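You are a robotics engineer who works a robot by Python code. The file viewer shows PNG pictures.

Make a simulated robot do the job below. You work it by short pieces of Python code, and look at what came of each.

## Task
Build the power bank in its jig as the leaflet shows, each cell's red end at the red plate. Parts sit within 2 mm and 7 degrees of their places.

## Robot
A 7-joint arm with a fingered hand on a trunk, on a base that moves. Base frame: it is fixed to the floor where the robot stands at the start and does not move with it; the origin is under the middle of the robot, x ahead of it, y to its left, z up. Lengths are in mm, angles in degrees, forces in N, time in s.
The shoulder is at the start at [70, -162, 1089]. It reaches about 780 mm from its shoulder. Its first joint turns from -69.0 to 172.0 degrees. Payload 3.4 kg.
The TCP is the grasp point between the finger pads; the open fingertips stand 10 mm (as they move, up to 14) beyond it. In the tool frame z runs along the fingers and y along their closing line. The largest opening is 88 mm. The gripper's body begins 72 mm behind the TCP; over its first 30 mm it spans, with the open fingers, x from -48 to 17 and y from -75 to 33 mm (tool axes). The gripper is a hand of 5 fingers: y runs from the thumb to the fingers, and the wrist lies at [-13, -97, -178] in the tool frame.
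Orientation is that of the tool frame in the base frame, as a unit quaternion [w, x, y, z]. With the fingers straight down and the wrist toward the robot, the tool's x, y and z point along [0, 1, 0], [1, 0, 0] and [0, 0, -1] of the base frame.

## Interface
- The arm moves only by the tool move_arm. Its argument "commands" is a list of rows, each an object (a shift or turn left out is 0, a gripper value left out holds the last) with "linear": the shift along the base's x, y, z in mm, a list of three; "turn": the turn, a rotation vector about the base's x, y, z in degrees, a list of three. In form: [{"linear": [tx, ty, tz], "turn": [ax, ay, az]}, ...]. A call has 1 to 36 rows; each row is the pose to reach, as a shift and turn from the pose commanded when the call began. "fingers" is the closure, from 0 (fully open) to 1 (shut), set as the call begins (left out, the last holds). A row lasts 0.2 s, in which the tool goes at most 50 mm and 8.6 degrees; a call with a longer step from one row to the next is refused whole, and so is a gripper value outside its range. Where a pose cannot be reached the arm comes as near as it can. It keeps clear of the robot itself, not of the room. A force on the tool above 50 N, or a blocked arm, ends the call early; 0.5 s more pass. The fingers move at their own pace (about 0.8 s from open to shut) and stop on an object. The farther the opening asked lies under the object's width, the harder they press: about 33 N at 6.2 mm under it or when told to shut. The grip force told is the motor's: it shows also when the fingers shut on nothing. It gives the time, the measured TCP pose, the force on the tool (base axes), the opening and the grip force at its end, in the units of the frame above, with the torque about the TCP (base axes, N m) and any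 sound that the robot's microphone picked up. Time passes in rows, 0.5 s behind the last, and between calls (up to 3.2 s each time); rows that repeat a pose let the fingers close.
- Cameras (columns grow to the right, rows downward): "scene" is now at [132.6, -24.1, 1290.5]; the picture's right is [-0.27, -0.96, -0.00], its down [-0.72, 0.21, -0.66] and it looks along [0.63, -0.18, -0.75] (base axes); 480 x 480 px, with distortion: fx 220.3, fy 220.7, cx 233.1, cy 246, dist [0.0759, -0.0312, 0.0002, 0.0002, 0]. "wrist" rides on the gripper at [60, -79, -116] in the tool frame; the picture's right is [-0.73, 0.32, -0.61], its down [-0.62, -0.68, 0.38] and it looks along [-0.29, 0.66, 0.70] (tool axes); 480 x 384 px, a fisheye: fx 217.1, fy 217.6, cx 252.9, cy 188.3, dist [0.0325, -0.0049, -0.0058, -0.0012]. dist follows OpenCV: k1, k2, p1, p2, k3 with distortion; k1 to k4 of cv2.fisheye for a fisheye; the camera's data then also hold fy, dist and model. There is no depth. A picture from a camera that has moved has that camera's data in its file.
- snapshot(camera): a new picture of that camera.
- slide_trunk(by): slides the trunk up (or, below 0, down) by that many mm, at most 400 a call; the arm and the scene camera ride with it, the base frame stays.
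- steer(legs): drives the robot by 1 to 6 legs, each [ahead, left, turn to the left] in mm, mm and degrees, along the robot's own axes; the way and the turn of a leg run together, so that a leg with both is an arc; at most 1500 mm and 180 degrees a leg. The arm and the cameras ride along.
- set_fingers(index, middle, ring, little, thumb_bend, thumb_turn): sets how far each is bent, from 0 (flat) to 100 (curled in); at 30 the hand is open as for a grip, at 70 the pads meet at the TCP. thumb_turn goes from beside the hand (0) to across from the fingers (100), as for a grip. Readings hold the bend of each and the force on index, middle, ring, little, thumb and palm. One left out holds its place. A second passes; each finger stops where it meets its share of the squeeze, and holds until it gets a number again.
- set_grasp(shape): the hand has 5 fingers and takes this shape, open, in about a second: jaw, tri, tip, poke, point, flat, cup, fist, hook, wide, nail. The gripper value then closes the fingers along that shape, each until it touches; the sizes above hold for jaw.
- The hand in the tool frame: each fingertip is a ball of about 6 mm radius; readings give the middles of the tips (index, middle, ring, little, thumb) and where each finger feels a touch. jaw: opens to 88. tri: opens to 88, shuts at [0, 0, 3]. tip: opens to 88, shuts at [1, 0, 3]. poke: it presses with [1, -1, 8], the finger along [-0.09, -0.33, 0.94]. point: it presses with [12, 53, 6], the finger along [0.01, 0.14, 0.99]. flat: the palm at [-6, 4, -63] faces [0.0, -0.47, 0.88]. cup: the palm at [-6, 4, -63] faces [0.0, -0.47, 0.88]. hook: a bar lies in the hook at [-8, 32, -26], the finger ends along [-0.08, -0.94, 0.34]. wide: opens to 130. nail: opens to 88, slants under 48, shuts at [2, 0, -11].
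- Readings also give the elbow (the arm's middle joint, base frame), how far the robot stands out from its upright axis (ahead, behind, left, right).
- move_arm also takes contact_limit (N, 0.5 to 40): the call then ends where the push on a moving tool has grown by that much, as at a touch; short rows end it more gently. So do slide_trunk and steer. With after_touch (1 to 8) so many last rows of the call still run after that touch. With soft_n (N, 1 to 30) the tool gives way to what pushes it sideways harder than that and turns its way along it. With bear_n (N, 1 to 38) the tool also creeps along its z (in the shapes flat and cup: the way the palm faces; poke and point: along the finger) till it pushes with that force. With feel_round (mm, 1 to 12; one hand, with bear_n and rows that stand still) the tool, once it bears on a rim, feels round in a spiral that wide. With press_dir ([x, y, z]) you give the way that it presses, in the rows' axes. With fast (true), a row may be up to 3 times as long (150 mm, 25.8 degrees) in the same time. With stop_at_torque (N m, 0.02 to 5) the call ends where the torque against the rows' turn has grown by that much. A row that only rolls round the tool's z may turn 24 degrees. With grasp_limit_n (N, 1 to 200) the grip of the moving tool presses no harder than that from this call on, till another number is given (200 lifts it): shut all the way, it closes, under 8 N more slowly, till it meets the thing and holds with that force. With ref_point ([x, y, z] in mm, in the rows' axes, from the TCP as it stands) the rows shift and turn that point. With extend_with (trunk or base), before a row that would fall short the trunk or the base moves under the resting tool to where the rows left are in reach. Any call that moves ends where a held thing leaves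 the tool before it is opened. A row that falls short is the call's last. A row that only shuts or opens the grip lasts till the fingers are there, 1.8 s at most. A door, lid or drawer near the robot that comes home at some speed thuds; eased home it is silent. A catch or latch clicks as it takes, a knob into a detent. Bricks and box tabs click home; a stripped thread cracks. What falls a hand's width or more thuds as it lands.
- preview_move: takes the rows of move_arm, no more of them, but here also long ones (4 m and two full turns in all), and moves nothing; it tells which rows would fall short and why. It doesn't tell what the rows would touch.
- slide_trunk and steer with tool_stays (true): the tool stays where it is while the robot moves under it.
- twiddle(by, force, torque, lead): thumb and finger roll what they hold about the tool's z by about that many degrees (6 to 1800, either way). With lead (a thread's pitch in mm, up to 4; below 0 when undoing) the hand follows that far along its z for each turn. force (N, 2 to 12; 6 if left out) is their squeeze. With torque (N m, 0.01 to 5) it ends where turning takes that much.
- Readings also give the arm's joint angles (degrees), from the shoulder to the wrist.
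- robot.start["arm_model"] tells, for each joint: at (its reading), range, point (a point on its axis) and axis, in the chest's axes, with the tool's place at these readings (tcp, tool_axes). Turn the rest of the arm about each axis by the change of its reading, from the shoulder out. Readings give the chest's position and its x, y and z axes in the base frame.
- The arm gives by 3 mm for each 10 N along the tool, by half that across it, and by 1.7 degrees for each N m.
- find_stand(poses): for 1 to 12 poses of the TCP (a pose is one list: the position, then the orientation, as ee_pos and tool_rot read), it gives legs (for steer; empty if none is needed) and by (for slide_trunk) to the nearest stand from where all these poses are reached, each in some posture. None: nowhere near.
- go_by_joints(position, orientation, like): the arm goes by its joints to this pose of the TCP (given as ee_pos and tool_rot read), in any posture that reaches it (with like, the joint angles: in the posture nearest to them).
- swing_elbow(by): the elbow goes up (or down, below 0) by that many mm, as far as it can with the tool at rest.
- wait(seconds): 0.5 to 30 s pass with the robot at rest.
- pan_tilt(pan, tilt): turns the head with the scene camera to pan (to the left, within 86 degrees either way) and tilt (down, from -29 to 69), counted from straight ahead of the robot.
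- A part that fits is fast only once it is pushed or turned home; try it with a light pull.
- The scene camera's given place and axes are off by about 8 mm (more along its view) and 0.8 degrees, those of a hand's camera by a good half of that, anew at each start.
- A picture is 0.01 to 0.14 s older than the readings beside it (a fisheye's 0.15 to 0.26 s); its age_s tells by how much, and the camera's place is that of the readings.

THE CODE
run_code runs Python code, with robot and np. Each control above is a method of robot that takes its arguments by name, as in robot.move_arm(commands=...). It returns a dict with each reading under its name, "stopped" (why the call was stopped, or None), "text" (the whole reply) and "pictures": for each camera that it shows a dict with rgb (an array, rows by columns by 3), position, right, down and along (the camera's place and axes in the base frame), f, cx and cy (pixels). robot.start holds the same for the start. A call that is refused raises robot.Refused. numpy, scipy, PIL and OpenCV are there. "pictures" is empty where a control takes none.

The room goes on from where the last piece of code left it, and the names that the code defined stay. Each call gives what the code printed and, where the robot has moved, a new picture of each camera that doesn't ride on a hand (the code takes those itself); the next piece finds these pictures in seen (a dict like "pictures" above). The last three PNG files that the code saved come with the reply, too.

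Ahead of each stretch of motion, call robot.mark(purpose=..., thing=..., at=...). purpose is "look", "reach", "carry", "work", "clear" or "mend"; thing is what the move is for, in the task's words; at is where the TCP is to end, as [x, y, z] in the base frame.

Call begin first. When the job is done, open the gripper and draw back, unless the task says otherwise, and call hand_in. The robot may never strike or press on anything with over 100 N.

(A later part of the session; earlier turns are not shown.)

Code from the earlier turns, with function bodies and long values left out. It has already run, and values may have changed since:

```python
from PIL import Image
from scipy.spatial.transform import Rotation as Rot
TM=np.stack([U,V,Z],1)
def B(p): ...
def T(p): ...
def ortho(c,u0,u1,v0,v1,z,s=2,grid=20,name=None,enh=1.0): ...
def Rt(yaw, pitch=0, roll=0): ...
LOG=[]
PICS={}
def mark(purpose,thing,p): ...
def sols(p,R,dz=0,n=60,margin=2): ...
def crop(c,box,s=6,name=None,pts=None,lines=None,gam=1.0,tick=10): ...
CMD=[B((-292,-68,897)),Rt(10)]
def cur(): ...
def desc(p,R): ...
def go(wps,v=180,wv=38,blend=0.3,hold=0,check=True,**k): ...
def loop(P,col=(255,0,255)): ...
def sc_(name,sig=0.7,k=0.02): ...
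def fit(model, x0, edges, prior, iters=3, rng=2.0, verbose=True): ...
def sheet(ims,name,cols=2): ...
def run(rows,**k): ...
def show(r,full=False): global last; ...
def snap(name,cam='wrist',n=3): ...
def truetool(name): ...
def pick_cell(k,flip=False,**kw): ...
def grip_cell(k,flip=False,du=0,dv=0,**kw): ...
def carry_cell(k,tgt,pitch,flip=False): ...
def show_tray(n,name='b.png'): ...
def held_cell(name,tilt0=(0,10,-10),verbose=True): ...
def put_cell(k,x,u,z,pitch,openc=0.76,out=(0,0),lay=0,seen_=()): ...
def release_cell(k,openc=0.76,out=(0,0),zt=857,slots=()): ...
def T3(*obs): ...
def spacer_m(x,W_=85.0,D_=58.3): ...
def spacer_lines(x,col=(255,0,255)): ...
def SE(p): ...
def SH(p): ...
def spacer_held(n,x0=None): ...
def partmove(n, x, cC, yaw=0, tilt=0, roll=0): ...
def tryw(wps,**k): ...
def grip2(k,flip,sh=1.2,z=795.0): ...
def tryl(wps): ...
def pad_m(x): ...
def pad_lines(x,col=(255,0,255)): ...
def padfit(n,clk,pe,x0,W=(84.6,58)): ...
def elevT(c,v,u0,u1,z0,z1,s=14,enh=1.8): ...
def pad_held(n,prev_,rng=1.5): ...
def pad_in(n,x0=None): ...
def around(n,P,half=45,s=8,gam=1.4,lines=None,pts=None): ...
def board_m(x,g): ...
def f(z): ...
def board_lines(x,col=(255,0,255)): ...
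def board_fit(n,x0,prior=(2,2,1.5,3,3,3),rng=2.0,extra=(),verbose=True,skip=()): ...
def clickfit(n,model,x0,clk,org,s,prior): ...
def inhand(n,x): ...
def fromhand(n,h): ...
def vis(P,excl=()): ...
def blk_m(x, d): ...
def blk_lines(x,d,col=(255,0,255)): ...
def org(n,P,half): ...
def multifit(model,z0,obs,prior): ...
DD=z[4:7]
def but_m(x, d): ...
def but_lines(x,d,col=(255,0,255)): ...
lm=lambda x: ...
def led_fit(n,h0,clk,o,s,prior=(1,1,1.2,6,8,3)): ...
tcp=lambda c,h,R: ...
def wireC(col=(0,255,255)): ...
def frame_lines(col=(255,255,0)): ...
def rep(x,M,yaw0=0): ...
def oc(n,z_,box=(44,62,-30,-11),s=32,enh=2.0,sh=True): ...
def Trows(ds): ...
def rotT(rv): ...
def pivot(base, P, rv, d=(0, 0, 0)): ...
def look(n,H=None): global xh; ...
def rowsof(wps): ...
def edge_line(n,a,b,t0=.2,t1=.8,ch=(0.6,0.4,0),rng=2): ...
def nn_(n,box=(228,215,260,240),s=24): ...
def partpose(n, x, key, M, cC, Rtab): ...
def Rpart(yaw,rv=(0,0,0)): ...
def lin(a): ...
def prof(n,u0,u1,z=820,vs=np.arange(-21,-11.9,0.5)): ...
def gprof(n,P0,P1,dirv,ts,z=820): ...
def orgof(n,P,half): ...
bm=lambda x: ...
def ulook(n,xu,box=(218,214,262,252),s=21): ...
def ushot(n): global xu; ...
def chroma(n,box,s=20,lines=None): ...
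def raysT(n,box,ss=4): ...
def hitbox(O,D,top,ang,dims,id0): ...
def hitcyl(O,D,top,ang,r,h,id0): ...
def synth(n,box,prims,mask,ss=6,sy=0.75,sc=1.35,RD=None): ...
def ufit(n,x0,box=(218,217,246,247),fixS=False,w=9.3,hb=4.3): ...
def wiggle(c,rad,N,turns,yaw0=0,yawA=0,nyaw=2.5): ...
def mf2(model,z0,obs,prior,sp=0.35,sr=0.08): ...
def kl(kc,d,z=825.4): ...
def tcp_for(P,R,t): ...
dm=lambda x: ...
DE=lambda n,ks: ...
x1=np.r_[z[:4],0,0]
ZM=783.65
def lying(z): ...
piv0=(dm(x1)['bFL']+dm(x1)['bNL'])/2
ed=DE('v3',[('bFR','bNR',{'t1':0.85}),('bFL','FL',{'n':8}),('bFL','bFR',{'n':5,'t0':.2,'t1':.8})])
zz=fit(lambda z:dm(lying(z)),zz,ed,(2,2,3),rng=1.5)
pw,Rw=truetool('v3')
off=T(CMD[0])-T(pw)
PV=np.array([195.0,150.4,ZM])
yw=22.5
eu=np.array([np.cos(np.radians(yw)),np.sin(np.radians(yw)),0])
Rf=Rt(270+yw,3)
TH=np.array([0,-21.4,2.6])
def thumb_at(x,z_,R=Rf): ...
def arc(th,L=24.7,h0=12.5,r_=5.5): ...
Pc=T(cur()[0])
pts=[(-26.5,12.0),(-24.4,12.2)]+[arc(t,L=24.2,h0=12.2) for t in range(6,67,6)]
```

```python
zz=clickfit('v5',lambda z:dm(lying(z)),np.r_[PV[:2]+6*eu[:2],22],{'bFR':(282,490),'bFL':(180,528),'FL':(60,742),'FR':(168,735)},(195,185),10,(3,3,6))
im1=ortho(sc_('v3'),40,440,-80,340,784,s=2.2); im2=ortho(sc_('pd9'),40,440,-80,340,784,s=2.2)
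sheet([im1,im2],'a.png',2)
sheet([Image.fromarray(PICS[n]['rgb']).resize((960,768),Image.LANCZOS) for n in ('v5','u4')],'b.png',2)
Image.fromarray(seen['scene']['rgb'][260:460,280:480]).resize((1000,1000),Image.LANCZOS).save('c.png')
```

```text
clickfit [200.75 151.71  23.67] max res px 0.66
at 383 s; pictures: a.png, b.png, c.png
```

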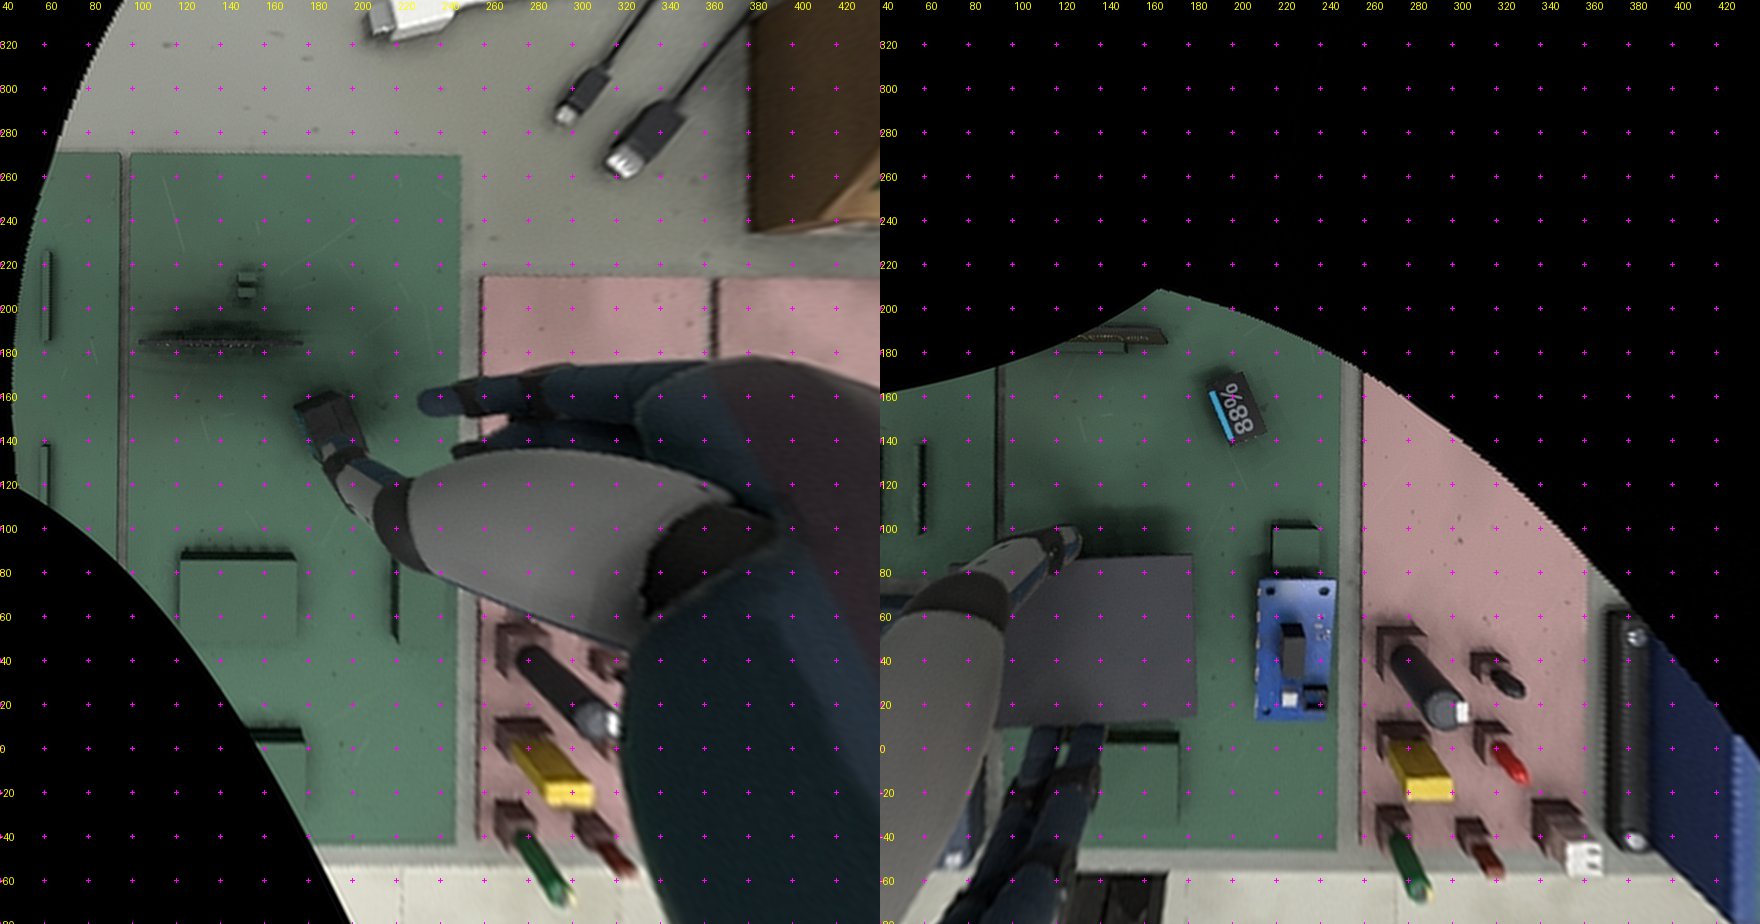

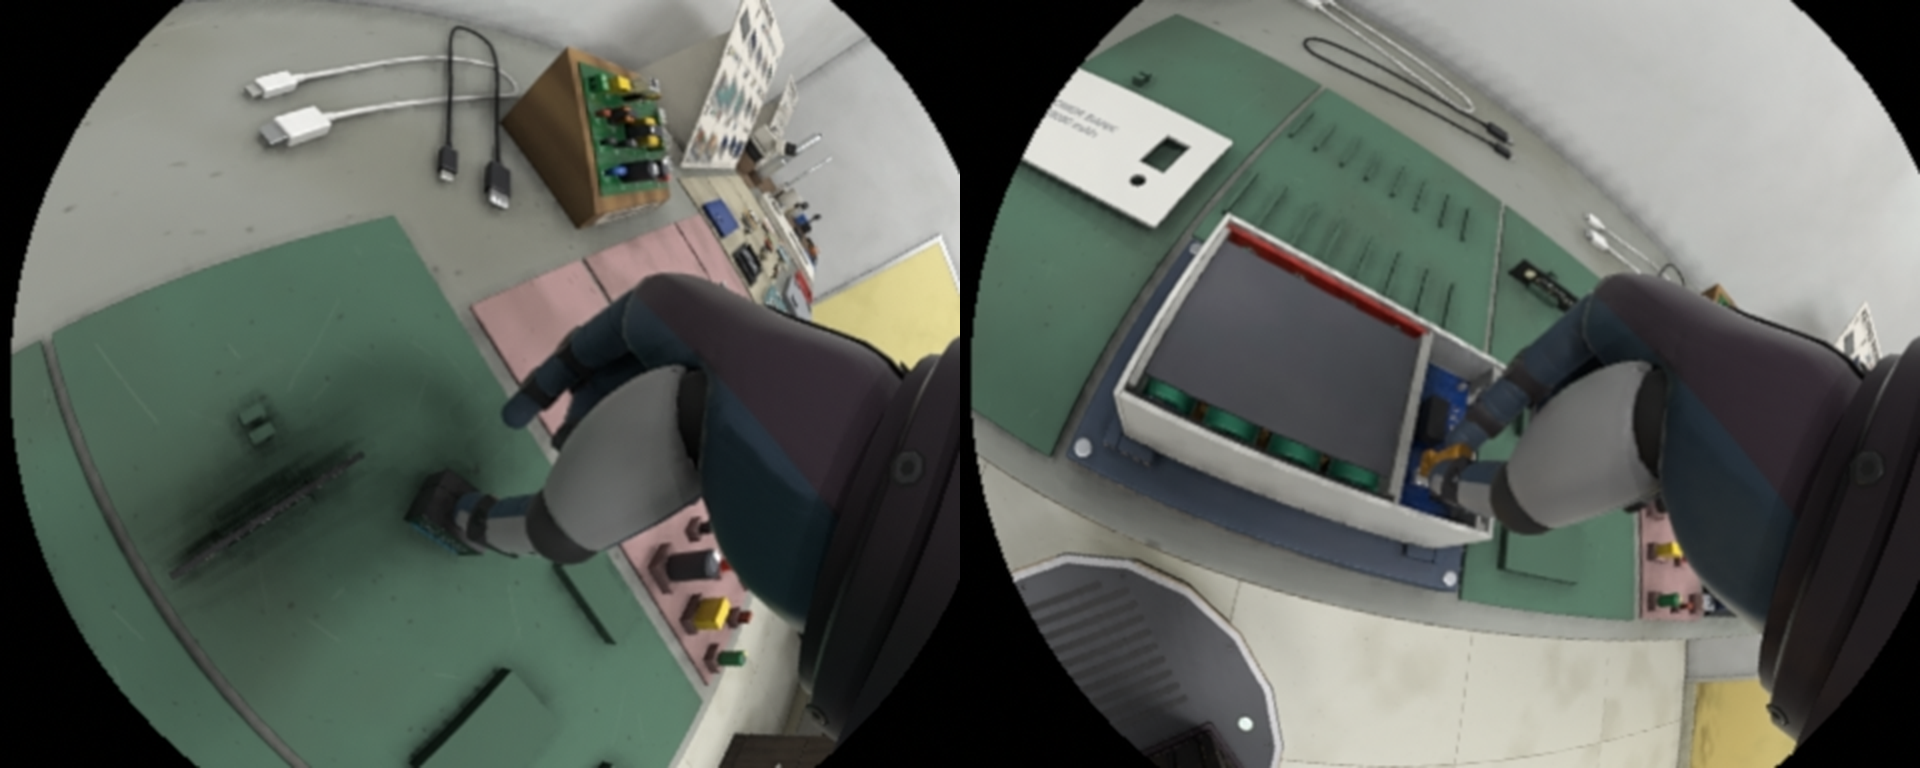

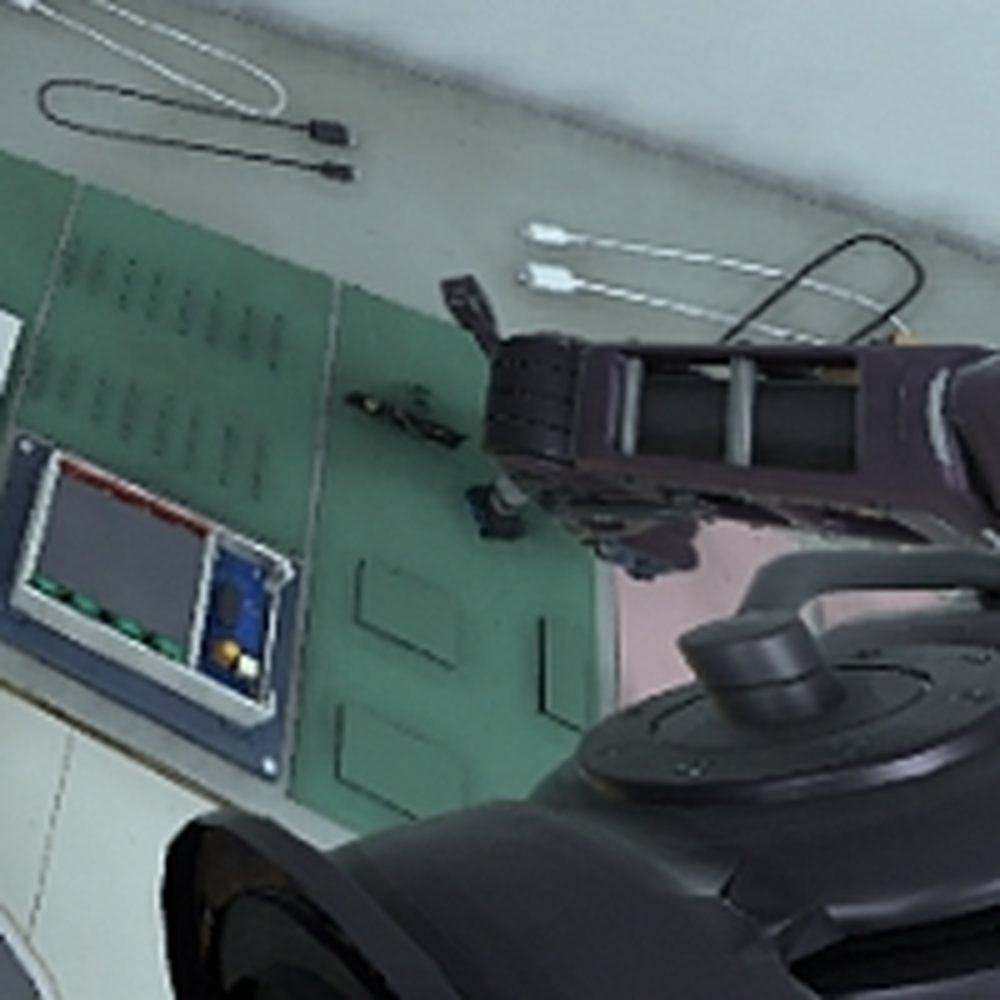

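```python
yw=23.5; eu=np.array([np.cos(np.radians(yw)),np.sin(np.radians(yw)),0]); ev=np.cross([0,0,1],eu); PV=np.array([200.7,151.9,ZM])
Rl=lambda lean,p=2:rotT(ev*lean)@Rt(180+yw,p)
print(desc(B(PV),Rl(-18)),(TM.T@Rl(-18)@[0,0,-1]).round(2))
PIN=PV-eu*10+[0,0,10.5]; gL=tcp_for(PIN,Rl(-18),[0.5,0,2.8]); print(gL)
for dz in (-40,-60,-80):
    print(dz,'pick',sols(gL,Rl(-18),dz)); print(dz,'set',sols([146,66,806],Rl(42),dz)); print(dz,'regrip',sols([150,66,808],Rt(293.5,10),dz)[:8])
wa=[(T(cur()[0])+[0,0,18],Rt(288,3)),([200,150,855],rotT(ev*-8)@Rt(245,3)),(gL+[0,0,78],Rl(-18))]
print(tryw(wa,wv=42))
sheet([ortho(sc_('v3'),100,190,30,100,790,s=9,grid=10),ortho(sc_('v4'),100,190,30,100,790,s=9,grid=10)],'a.png',2)
```

```text
[200.7 151.9 783.6] yaw -156.5 p 2.1 r 18.0 [-0.27 -0.16  0.95]
[190.33927583 147.28847255 796.65682755]
-40 pick [[61, 56, -145, 59, -62, 54, 17], [60, 57, -141, 59, 115, -56, -162], [51, 61, -121, 59, -77, 63, 20], [45, 62, -110, 59, 96, -66, -159], [37, 63, -96, 59, -90, 70, 21], [32, 63, -88, 59, 86, -73, -159], [25, 62, -74, 59, -101, 77, 21], [34, 9, 91, 59, -76, -79, 135], [34, 9, 91, 59, 104, 79, -45], [56, 18, 132, 59, -122, -53, 140], [56, 18, 132, 59, 57, 52, -40]]
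-40 set none 3
-40 regrip [[62, 73, -145, 107, -153, 53, 7], [24, 79, -97, 107, -153, 59, -6], [8, 78, -79, 107, 27, -60, 170], [-19, 75, -46, 107, 26, -64, 162], [-41, 58, -9, 107, 21, -73, 140], [-42, 53, -3, 107, -161, 75, -46], [-17, -4, 49, 107, -13, -79, 61], [-8, -10, 60, 107, 162, 76, -132]]
-60 pick [[66, 60, -145, 65, -67, 56, 20], [65, 60, -143, 65, 112, -57, -159], [52, 65, -118, 65, -82, 66, 23], [52, 65, -118, 65, 97, -66, -157], [38, 67, -94, 65, -93, 73, 24], [37, 67, -92, 65, 87, -73, -156], [37, 8, 93, 65, 101, 79, -50], [37, 8, 93, 65, -79, -79, 131], [59, 16, 130, 65, -121, -52, 136], [60, 17, 132, 65, 58, 51, -44]]
-60 set [[47, 62, -141, 46, -6, 78, -62], [40, 65, -124, 46, 162, -79, 123]]
-60 regrip [[66, 77, -145, 111, -152, 56, 3], [40, 81, -114, 111, -152, 59, -5], [8, 82, -78, 111, 28, -62, 170], [-17, 80, -50, 111, 27, -64, 165], [-37, 74, -24, 111, 26, -68, 156], [-45, 51, 4, 111, -161, 78, -49], [-45, 49, 5, 111, 18, -79, 129], [-6, -11, 62, 111, 162, 79, -136]]
-80 pick [[71, 63, -145, 71, -72, 59, 23], [70, 64, -144, 71, 108, -59, -157], [57, 69, -120, 71, -84, 67, 25], [52, 69, -113, 71, 93, -70, -154], [36, 71, -88, 71, 85, -76, -155], [30, 70, -80, 71, -98, 78, 25], [40, 6, 94, 71, 99, 79, -54], [40, 6, 95, 71, -81, -79, 126], [62, 15, 129, 71, -120, -52, 132], [63, 15, 130, 71, 59, 51, -48], [70, 23, 143, 71, 37, 43, -37]]
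-80 set [[54, 67, -143, 54, -11, 76, -59], [49, 69, -132, 54, 162, -77, 124], [36, 72, -109, 54, 150, -79, 130], [36, 72, -108, 54, -30, 79, -50]]
-80 regrip [[70, 82, -145, 115, -151, 59, -2], [31, 85, -102, 115, -151, 62, -8], [8, 85, -78, 115, 29, -63, 170], [-14, 84, -54, 115, 29, -64, 167], [-41, 79, -22, 115, 28, -67, 160], [-50, 56, 5, 115, 22, -79, 135], [-50, 56, 5, 115, -158, 79, -45], [4, -15, 73, 115, 158, 79, -148]]
(11, 'every row is in reach')
at 383 s; pictures: scene, a.png
```

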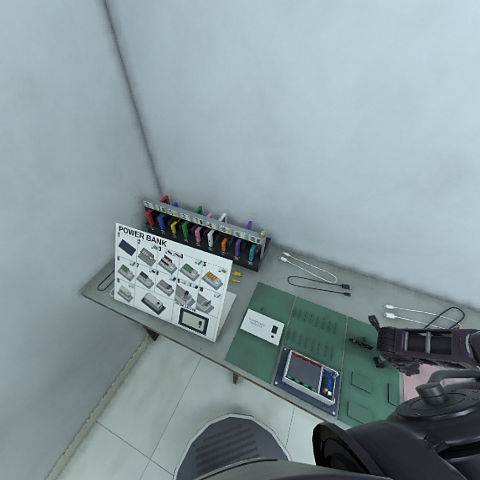

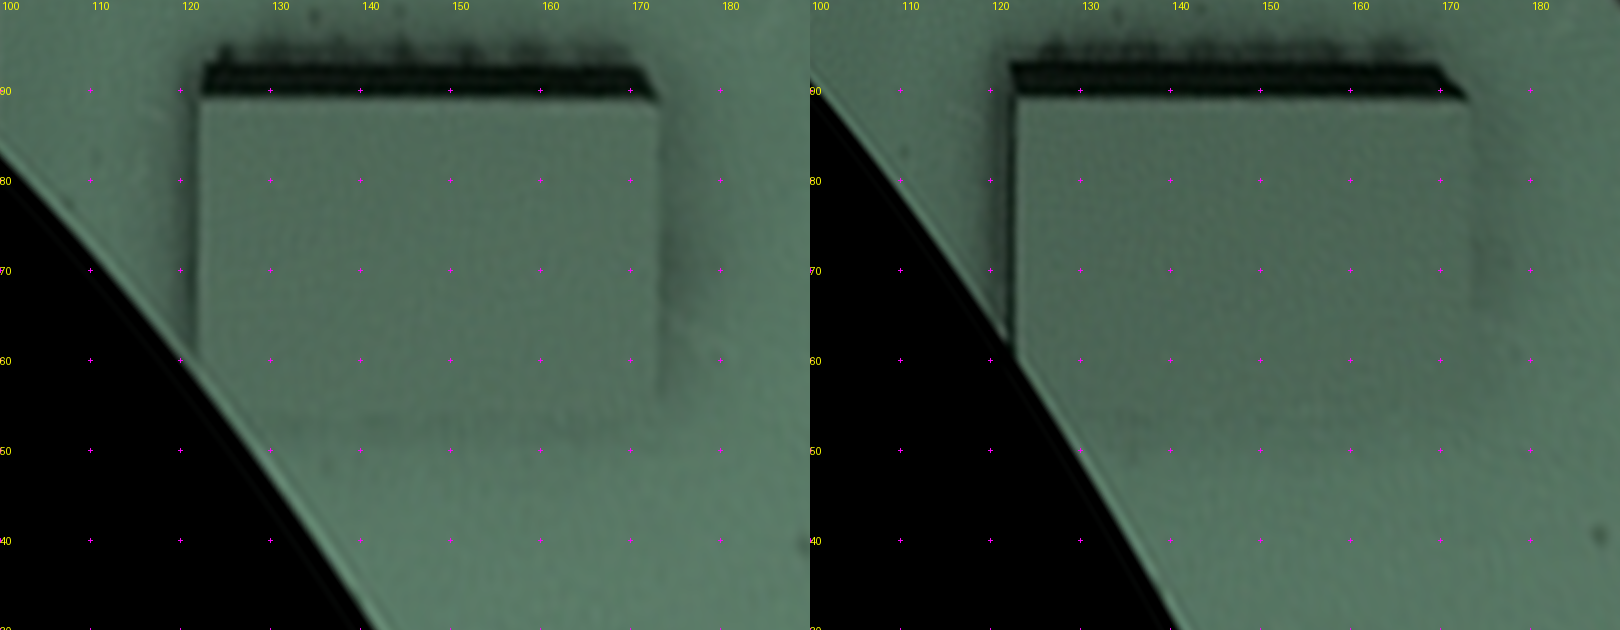

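```python
def Rl2(yw_,lean,p): 
    e=np.array([-np.sin(np.radians(yw_)),np.cos(np.radians(yw_)),0]); return rotT(e*lean)@Rt(180+yw_,p)
for p in (3,7):
    print('pick',p,[sols(gL,Rl2(23.5,-18,p),dz)[:4] for dz in (0,)])
    for yw_ in (-20,0,23,45,65):
        for dz in (0,-50):
            s=sols([152,72,806],Rl2(yw_,42,p),dz,n=80); print(p,yw_,dz,s if isinstance(s,str) else [q for q in s if q[5]>0][:5])
```

```text
pick 3 [[[51, 48, -144, 45, -51, 53, 9], [49, 50, -136, 45, 122, -55, -169], [42, 53, -118, 45, -72, 60, 14], [37, 54, -105, 45, 99, -64, -165]]]
3 -20 0 none 4
3 -20 -50 [[36, 66, -145, 51, 38, 76, -59], [18, 71, -110, 51, 18, 72, -51], [-1, 71, -77, 51, 2, 70, -43], [-14, 70, -55, 51, -11, 71, -37], [-27, 63, -22, 51, -33, 75, -27]]
3 0 0 none 14
3 0 -50 [[32, 65, -129, 42, 11, 79, -57], [16, 68, -93, 42, -11, 79, -48]]
3 23 0 none 18
3 23 -50 none 3
3 45 0 none 13
3 45 -50 [[49, 57, -141, 42, -21, 78, -67]]
3 65 0 none 2
3 65 -50 [[57, 55, -145, 51, -39, 72, -68], [45, 61, -115, 51, -59, 79, -61], [51, 22, 130, 51, 59, 79, -108]]
pick 7 [[[53, 51, -144, 52, -57, 46, 15], [51, 53, -138, 52, 118, -48, -164], [39, 57, -109, 52, -84, 58, 20], [39, 57, -108, 52, 96, -58, -160]]]
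7 -20 0 [[19, 56, -134, 33, 46, 79, -57], [11, 59, -109, 33, 26, 76, -52], [2, 59, -82, 33, 7, 74, -46], [-6, 58, -60, 33, -11, 74, -41], [-14, 53, -28, 33, -37, 77, -34]]
7 -20 -50 [[38, 68, -145, 57, 41, 71, -63], [19, 73, -111, 57, 22, 66, -54], [-2, 74, -80, 57, 8, 64, -47], [-16, 72, -57, 57, -3, 64, -41], [-34, 63, -17, 57, -31, 68, -28]]
7 0 0 none 7
7 0 -50 [[40, 65, -145, 48, 23, 75, -63], [28, 69, -119, 48, 7, 73, -56], [6, 70, -78, 48, -15, 74, -46], [-8, 68, -52, 48, -29, 76, -40]]
7 23 0 none 12
7 23 -50 [[44, 61, -143, 42, 3, 77, -66], [34, 65, -118, 42, -15, 78, -59]]
7 45 0 none 10
7 45 -50 [[49, 59, -141, 45, -19, 75, -69], [37, 63, -111, 45, -39, 79, -61]]
7 65 0 none 1
7 65 -50 [[57, 57, -145, 52, -35, 70, -70], [47, 62, -122, 52, -52, 75, -64], [52, 24, 131, 52, 61, 79, -110]]
at 383 s; pictures: none, as the robot has not moved
```

```python
RP=Rl2(yw,-26,6); gL=tcp_for(PIN+[0,0,0.2],RP,[0.5,0,2.8]); print(gL)
up=TM.T@RP@[0,0,-1]; hv=gL+[0,0,22]+up*0
wa=[(T(cur()[0])+[0,0,16],Rt(288,3)),([198,150,838],rotT(ev*-10)@Rt(250,5)),(hv,RP)]
print(tryw(wa,wv=42))
for ys in (-20,-10,0):
    RS=Rl2(ys,35,6); st=np.array([152,72,806.])
    print(ys,tryl(wa+[(gL,RP),(gL+[0,0,25],RP),([170,110,830],Rl2((yw+ys)/2,5,6)),(st+[0,0,14],RS),(st-[0,0,5],RS),(st+[0,0,30],RS),([150,72,835],Rt(270+ys,10)),([150,72,806],Rt(270+ys,10)),([44,20,870],Rt(269.5,10)),([44,20,840],Rt(269.5,10))]),sols(st,RS)[:6])
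```

```text
[190.1145118  146.97814876 796.63365143]
(11, 'every row is in reach')
-20 every row is in reach [[30, 58, -145, 43, -136, -71, 125], [30, 59, -145, 43, 44, 71, -55], [21, 63, -120, 43, -154, -67, 131], [21, 63, -119, 43, 25, 67, -48], [2, 64, -79, 43, -2, 65, -38], [-8, 62, -55, 43, 161, -66, 149]]
-10 every row is in reach [[30, 57, -144, 38, 36, 73, -55], [30, 57, -143, 38, -145, -73, 125], [18, 61, -107, 38, 8, 70, -46], [5, 62, -78, 38, -13, 70, -39], [2, 61, -69, 38, 160, -71, 143], [-4, 60, -52, 38, -32, 72, -33]]
0 every row is in reach [[30, 55, -143, 33, -153, -75, 124], [30, 55, -141, 33, 26, 75, -56], [20, 59, -109, 33, 0, 73, -48], [11, 60, -84, 33, 161, -74, 137], [10, 60, -82, 33, -20, 74, -42], [3, 58, -60, 33, 143, -77, 142]]
at 383 s; pictures: scene
```

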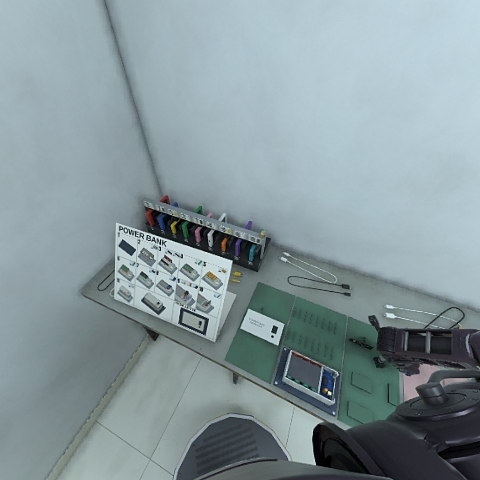

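```python
mark('mend','display',gL)
r=go(wa,wv=42,hold=1,fingers=0.56)
snap('v6',n=4); print(last['fingertips'])
xl_=lying([PV[0],PV[1],yw])
sheet([around('v6',PIN,42,11,gam=1.7),around('v6',PIN,42,11,gam=1.7,lines=blk_lines(xl_,DD))],'a.png',2); print(orgof('v6',PIN,42))
```

```text
t 386.0 [189.3 146.  819.6] yaw -156.4 p 6.7 r 26.2 F [ 0.5 -0.2 -0.3] gap 37.1 gf 0.1 ff [0.0, 0.0, 0.1, 0.0, 0.0, 0.0] q [24, 60, -76, 61, -110, 75, 33]
v6 cam-implied tool [188.7 145.8 819.7] yaw -156.4 p 6.8 r 26.1 | cmd [190.1 147.  818.6] yaw -156.5 p 6.7 r 25.8
[[-0.6, 24.7, 4.1], [-6.7, -2.9, -39.6], [-21.1, -6.5, -47.2], [-29.8, -7.4, -52.2], [0.2, -26.8, 2.5]]
[199 198]
at 386 s; pictures: scene, a.png
```

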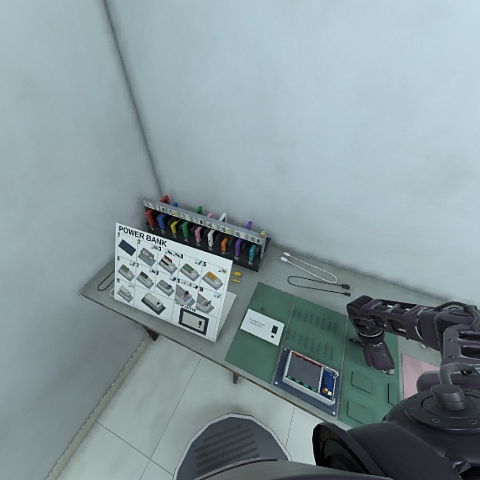

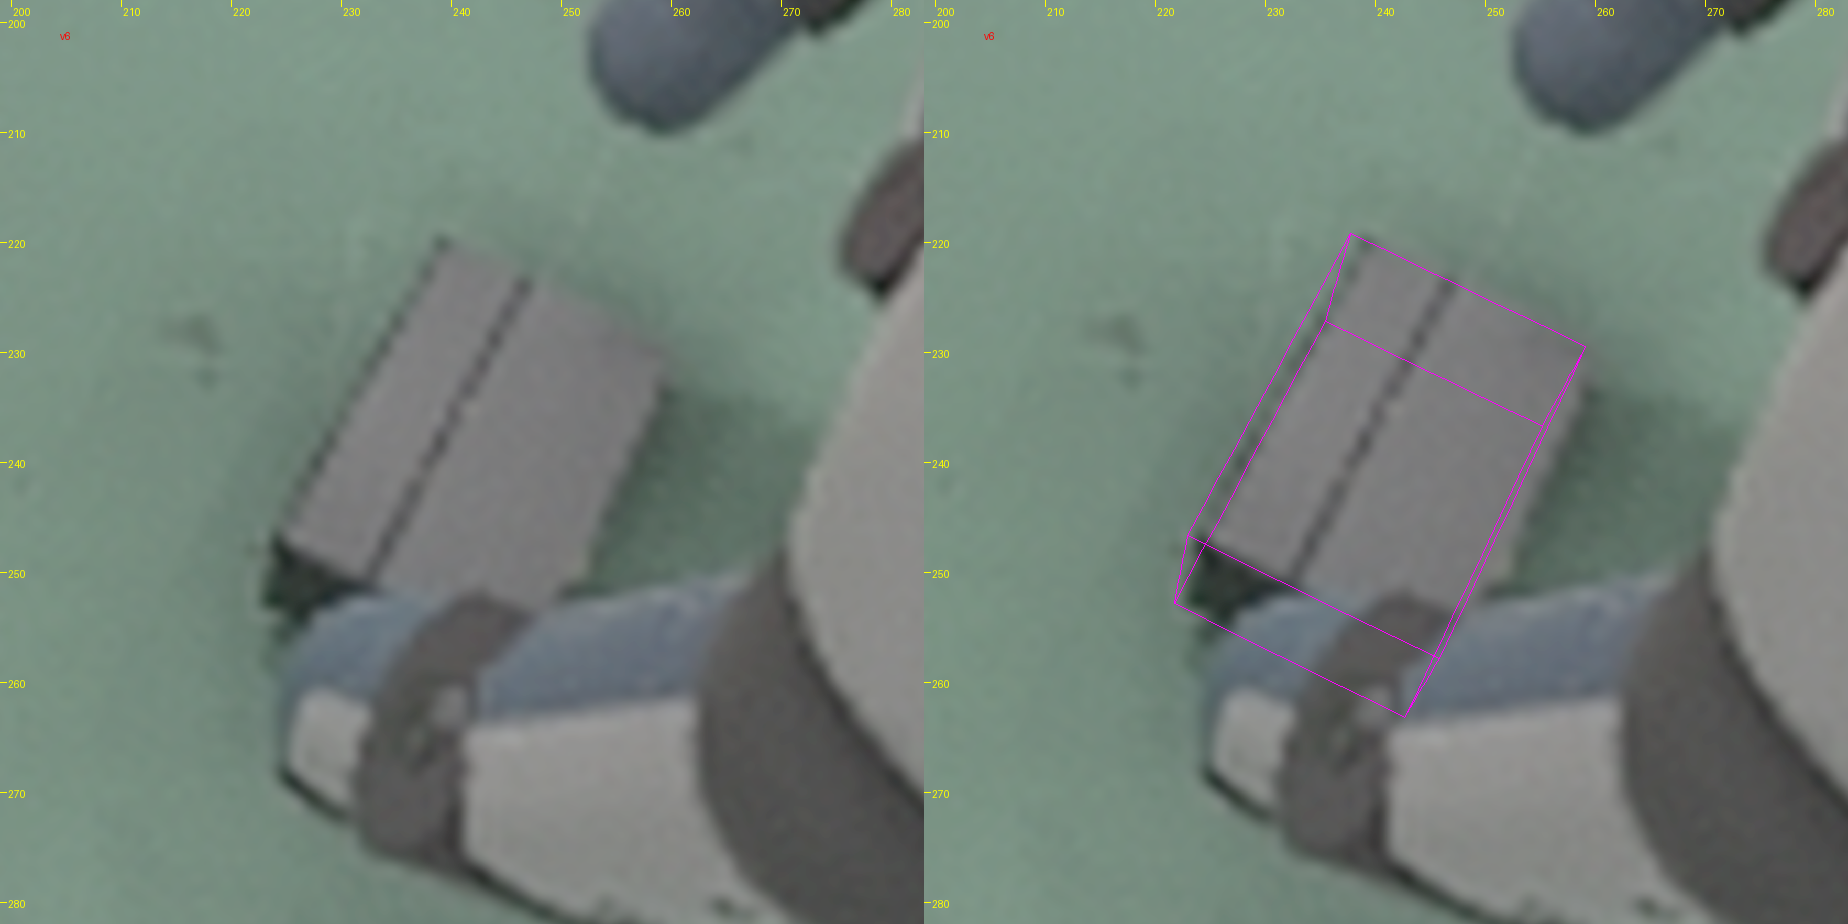

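```python
r=go([(gL+[-0.4,-0.3,8],RP)],v=60)
r=go([(gL+[-0.4,-0.3,0],RP)],v=22,contact_limit=2)
if r['stopped'] is None:
    r=run(Trows([[0,0,0]]*7),fingers=1.0,grasp_limit_n=6)
print(last['fingertips'])
snap('v7',n=4)
sheet([crop(sc_('v7'),(205,185,289,269),11,gam=1.7),crop(sc_('v7'),(205,185,289,269),11,gam=1.7,lines=blk_lines(xl_,DD))],'a.png',2)
```

```text
t 387.0 [188.9 146.9 805.2] yaw -156.4 p 6.7 r 26.2 F [-0.1 -0.5  0.4] gap 37.1 gf 0.0 ff [0.0, 0.0, 0.0, 0.1, 0.0, 0.0] q [24, 56, -76, 56, -110, 73, 31]
t 388.2 [188.3 146.  795.8] yaw -156.4 p 6.7 r 26.2 F [-0.1  0.5  0. ] gap 37.1 gf 0.0 ff [0.0, 0.0, 0.1, 0.1, 0.0, 0.1] q [24, 55, -76, 52, -110, 72, 29]
t 390.5 [188.3 146.  796. ] yaw -156.4 p 6.7 r 26.2 F [0.6 0.8 0.8] gap 19.2 gf 6.2 ff [6.1, 0.0, 0.0, 0.0, 6.1, 0.1] q [24, 55, -76, 52, -110, 72, 29]
    mean force: [-0.11, -0.06, 0.18]
    touch: [[0.1, 12.5, 4.5], -, -, -, [0.5, -13.8, 2.1]]
[[-0.6, 15.3, 4.3], [-7.0, -3.3, -49.4], [-21.0, -5.2, -55.1], [-31.0, -5.9, -57.9], [-0.6, -17.5, 1.8]]
v7 cam-implied tool [187.4 145.8 797.2] yaw -156.4 p 6.6 r 26.2 | cmd [189.7 146.7 796.6] yaw -156.5 p 6.7 r 25.8
at 391 s; pictures: scene, a.png
```

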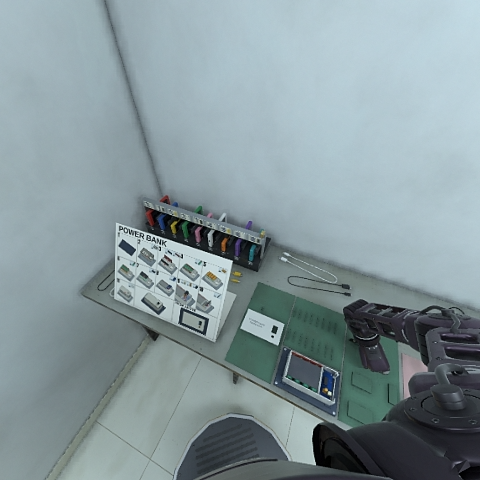

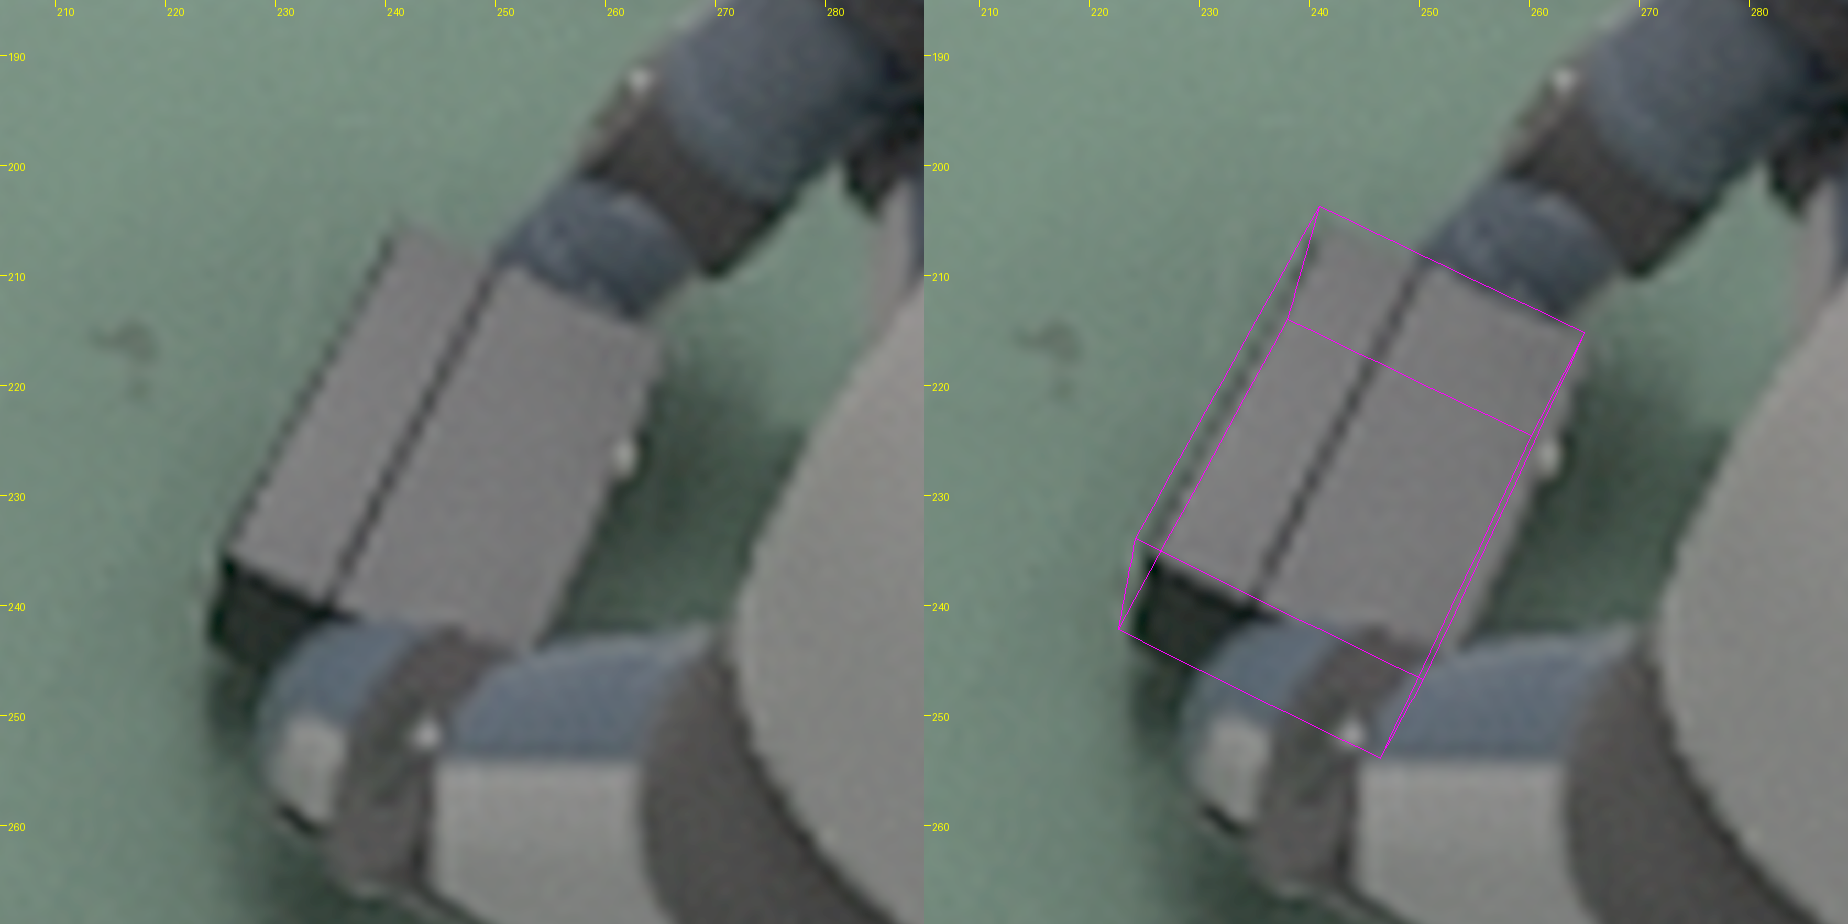

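```python
xv=clickfit('v7',dm,xl_,{'bNR':(398,222),'NR':(663,340),'bFR':(222,556),'bFL':(205,640)},(205,185),11,(2,2,.3,3,.01,.01))
HD=inhand('v7',xv); pw,Rw=truetool('v7'); Mv=dm(xv); pivv=(Mv['bFL']+Mv['bNL'])/2; pin_t=Rw.T@(B(pivv)-pw); print('pivot in tool',pin_t.round(1))
ys=-10; Rd_set=Rot.from_euler('ZYX',[ys,-90+64,0],degrees=True).as_matrix(); RS=TM@Rd_set@HD[1].T@Rw.T@cur()[1]
st=tcp_for([143,72,790+4],RS,pin_t); print(desc(B(st),RS),(TM.T@RS@[0,0,-1]).round(2))
Pc=T(cur()[0]); wb=[(Pc+[0,0,14],RP),([178,120,828],Rl2(10,0,6)),(st+[0,3,14],RS),(st,RS)]
print(tryw(wb,v=100),tryl(wb+[(st-[0,0,10],RS)]))
mark('mend','display',st-[0,0,6])
r=go(wb,v=100,hold=1)
snap('v8',n=4); xv=fromhand('v8',HD); print(xv.round(1),dm(xv)['bFL'].round(1),dm(xv)['bNL'].round(1))
sheet([crop(sc_('v8'),(180,160,300,280),7.5,gam=1.7),crop(sc_('v8'),(180,160,300,280),7.5,gam=1.7,lines=blk_lines(xv,DD)+loop([[122,53,790],[173,53,790],[173,89,790],[122,89,790]],(255,255,0)))],'a.png',2)
```

```text
clickfit [182.96 144.5  791.4   24.5  -90.     0.  ] max res px 0.42
pivot in tool [ 6.1  0.9 17.5]
[148.7  70.2 811.6] yaw 168.9 p 6.2 r -37.8 [ 0.59 -0.2   0.79]
(11, 'every row is in reach') every row is in reach
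t 393.6 [147.   71.5 811.4] yaw 168.7 p 6.3 r -37.4 F [ 0.4 -0.6 -0.2] gap 19.3 gf 6.3 ff [6.1, 0.0, 0.1, 0.1, 6.2, 0.1] q [-7, 59, -46, 38, -34, 75, -33]
    touch: [[-0.1, 12.5, 4.3], -, -, -, [0.4, -14.3, 1.7]]
v8 cam-implied tool [146.3  69.5 811.5] yaw 168.7 p 6.2 r -37.5 | cmd [148.7  70.2 811.6] yaw 168.9 p 6.2 r -37.8
[140.1  72.6 813.9 -10.2 -26.   -0. ] [143.5  84.9 793.8] [138.9  59.8 793.8]
at 394 s; pictures: scene, a.png
```

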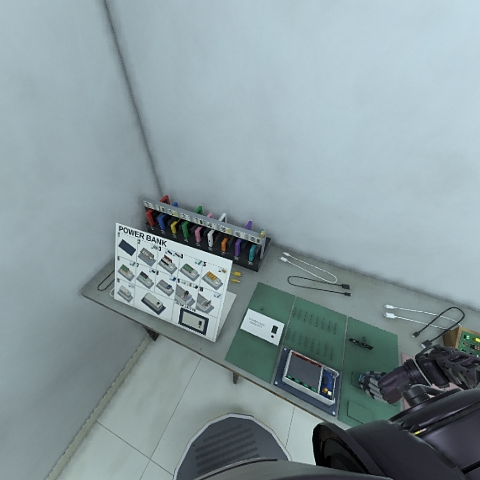

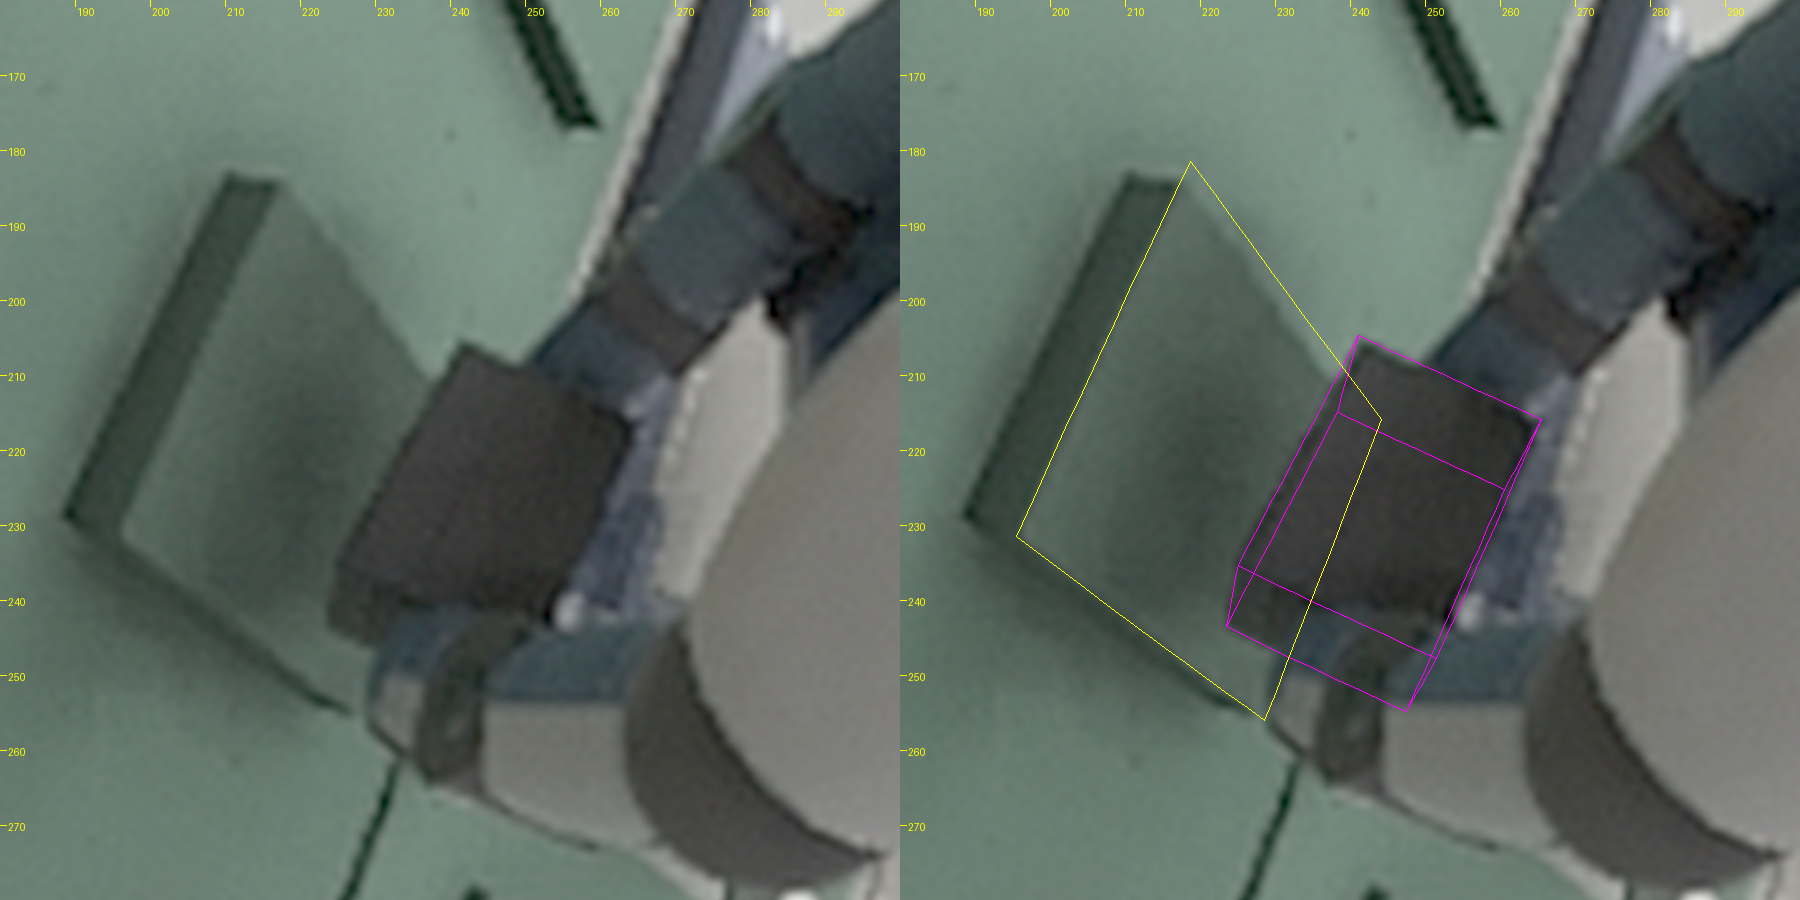

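```python
eu2=np.array([np.cos(np.radians(ys)),np.sin(np.radians(ys)),0])
rows=[[0,0,-2.2],[0,0,-4.0]]+[eu2*(15.7*np.sin(np.radians(a))-4.1)+[0,0,-4.6+15.7*np.cos(np.radians(a))-15.2] for a in (20,26,32,37,41)]
r=run(Trows(rows+[rows[-1]]),contact_limit=8)
snap('v9',n=4); xv=fromhand('v9',HD)
xup=np.r_[151,70.5,790+18.7,ys,0,0]
sheet([crop(sc_('v9'),(195,175,285,265),10,gam=1.7),crop(sc_('v9'),(195,175,285,265),10,gam=1.7,lines=blk_lines(xup,DD)+loop([[122,53,790],[173,53,790],[173,89,790],[122,89,790]],(255,255,0)))],'a.png',2)
```

```text
t 395.4 [154.3  69.  803.5] yaw 168.6 p 6.3 r -37.5 F [ 0.4 -0.1  3.1] gap 19.4 gf 5.9 ff [6.2, 0.1, 0.0, 0.0, 6.7, 0.0] q [-4, 55, -47, 29, -35, 79, -36]
    touch: [[-0.6, 12.1, 3.8], -, -, -, [-0.4, -14.0, 1.6]]
v9 cam-implied tool [153.5  68.8 804.1] yaw 168.6 p 6.1 r -37.5 | cmd [154.8  69.2 803.6] yaw 168.9 p 6.2 r -37.8
at 395 s; pictures: scene, a.png
```

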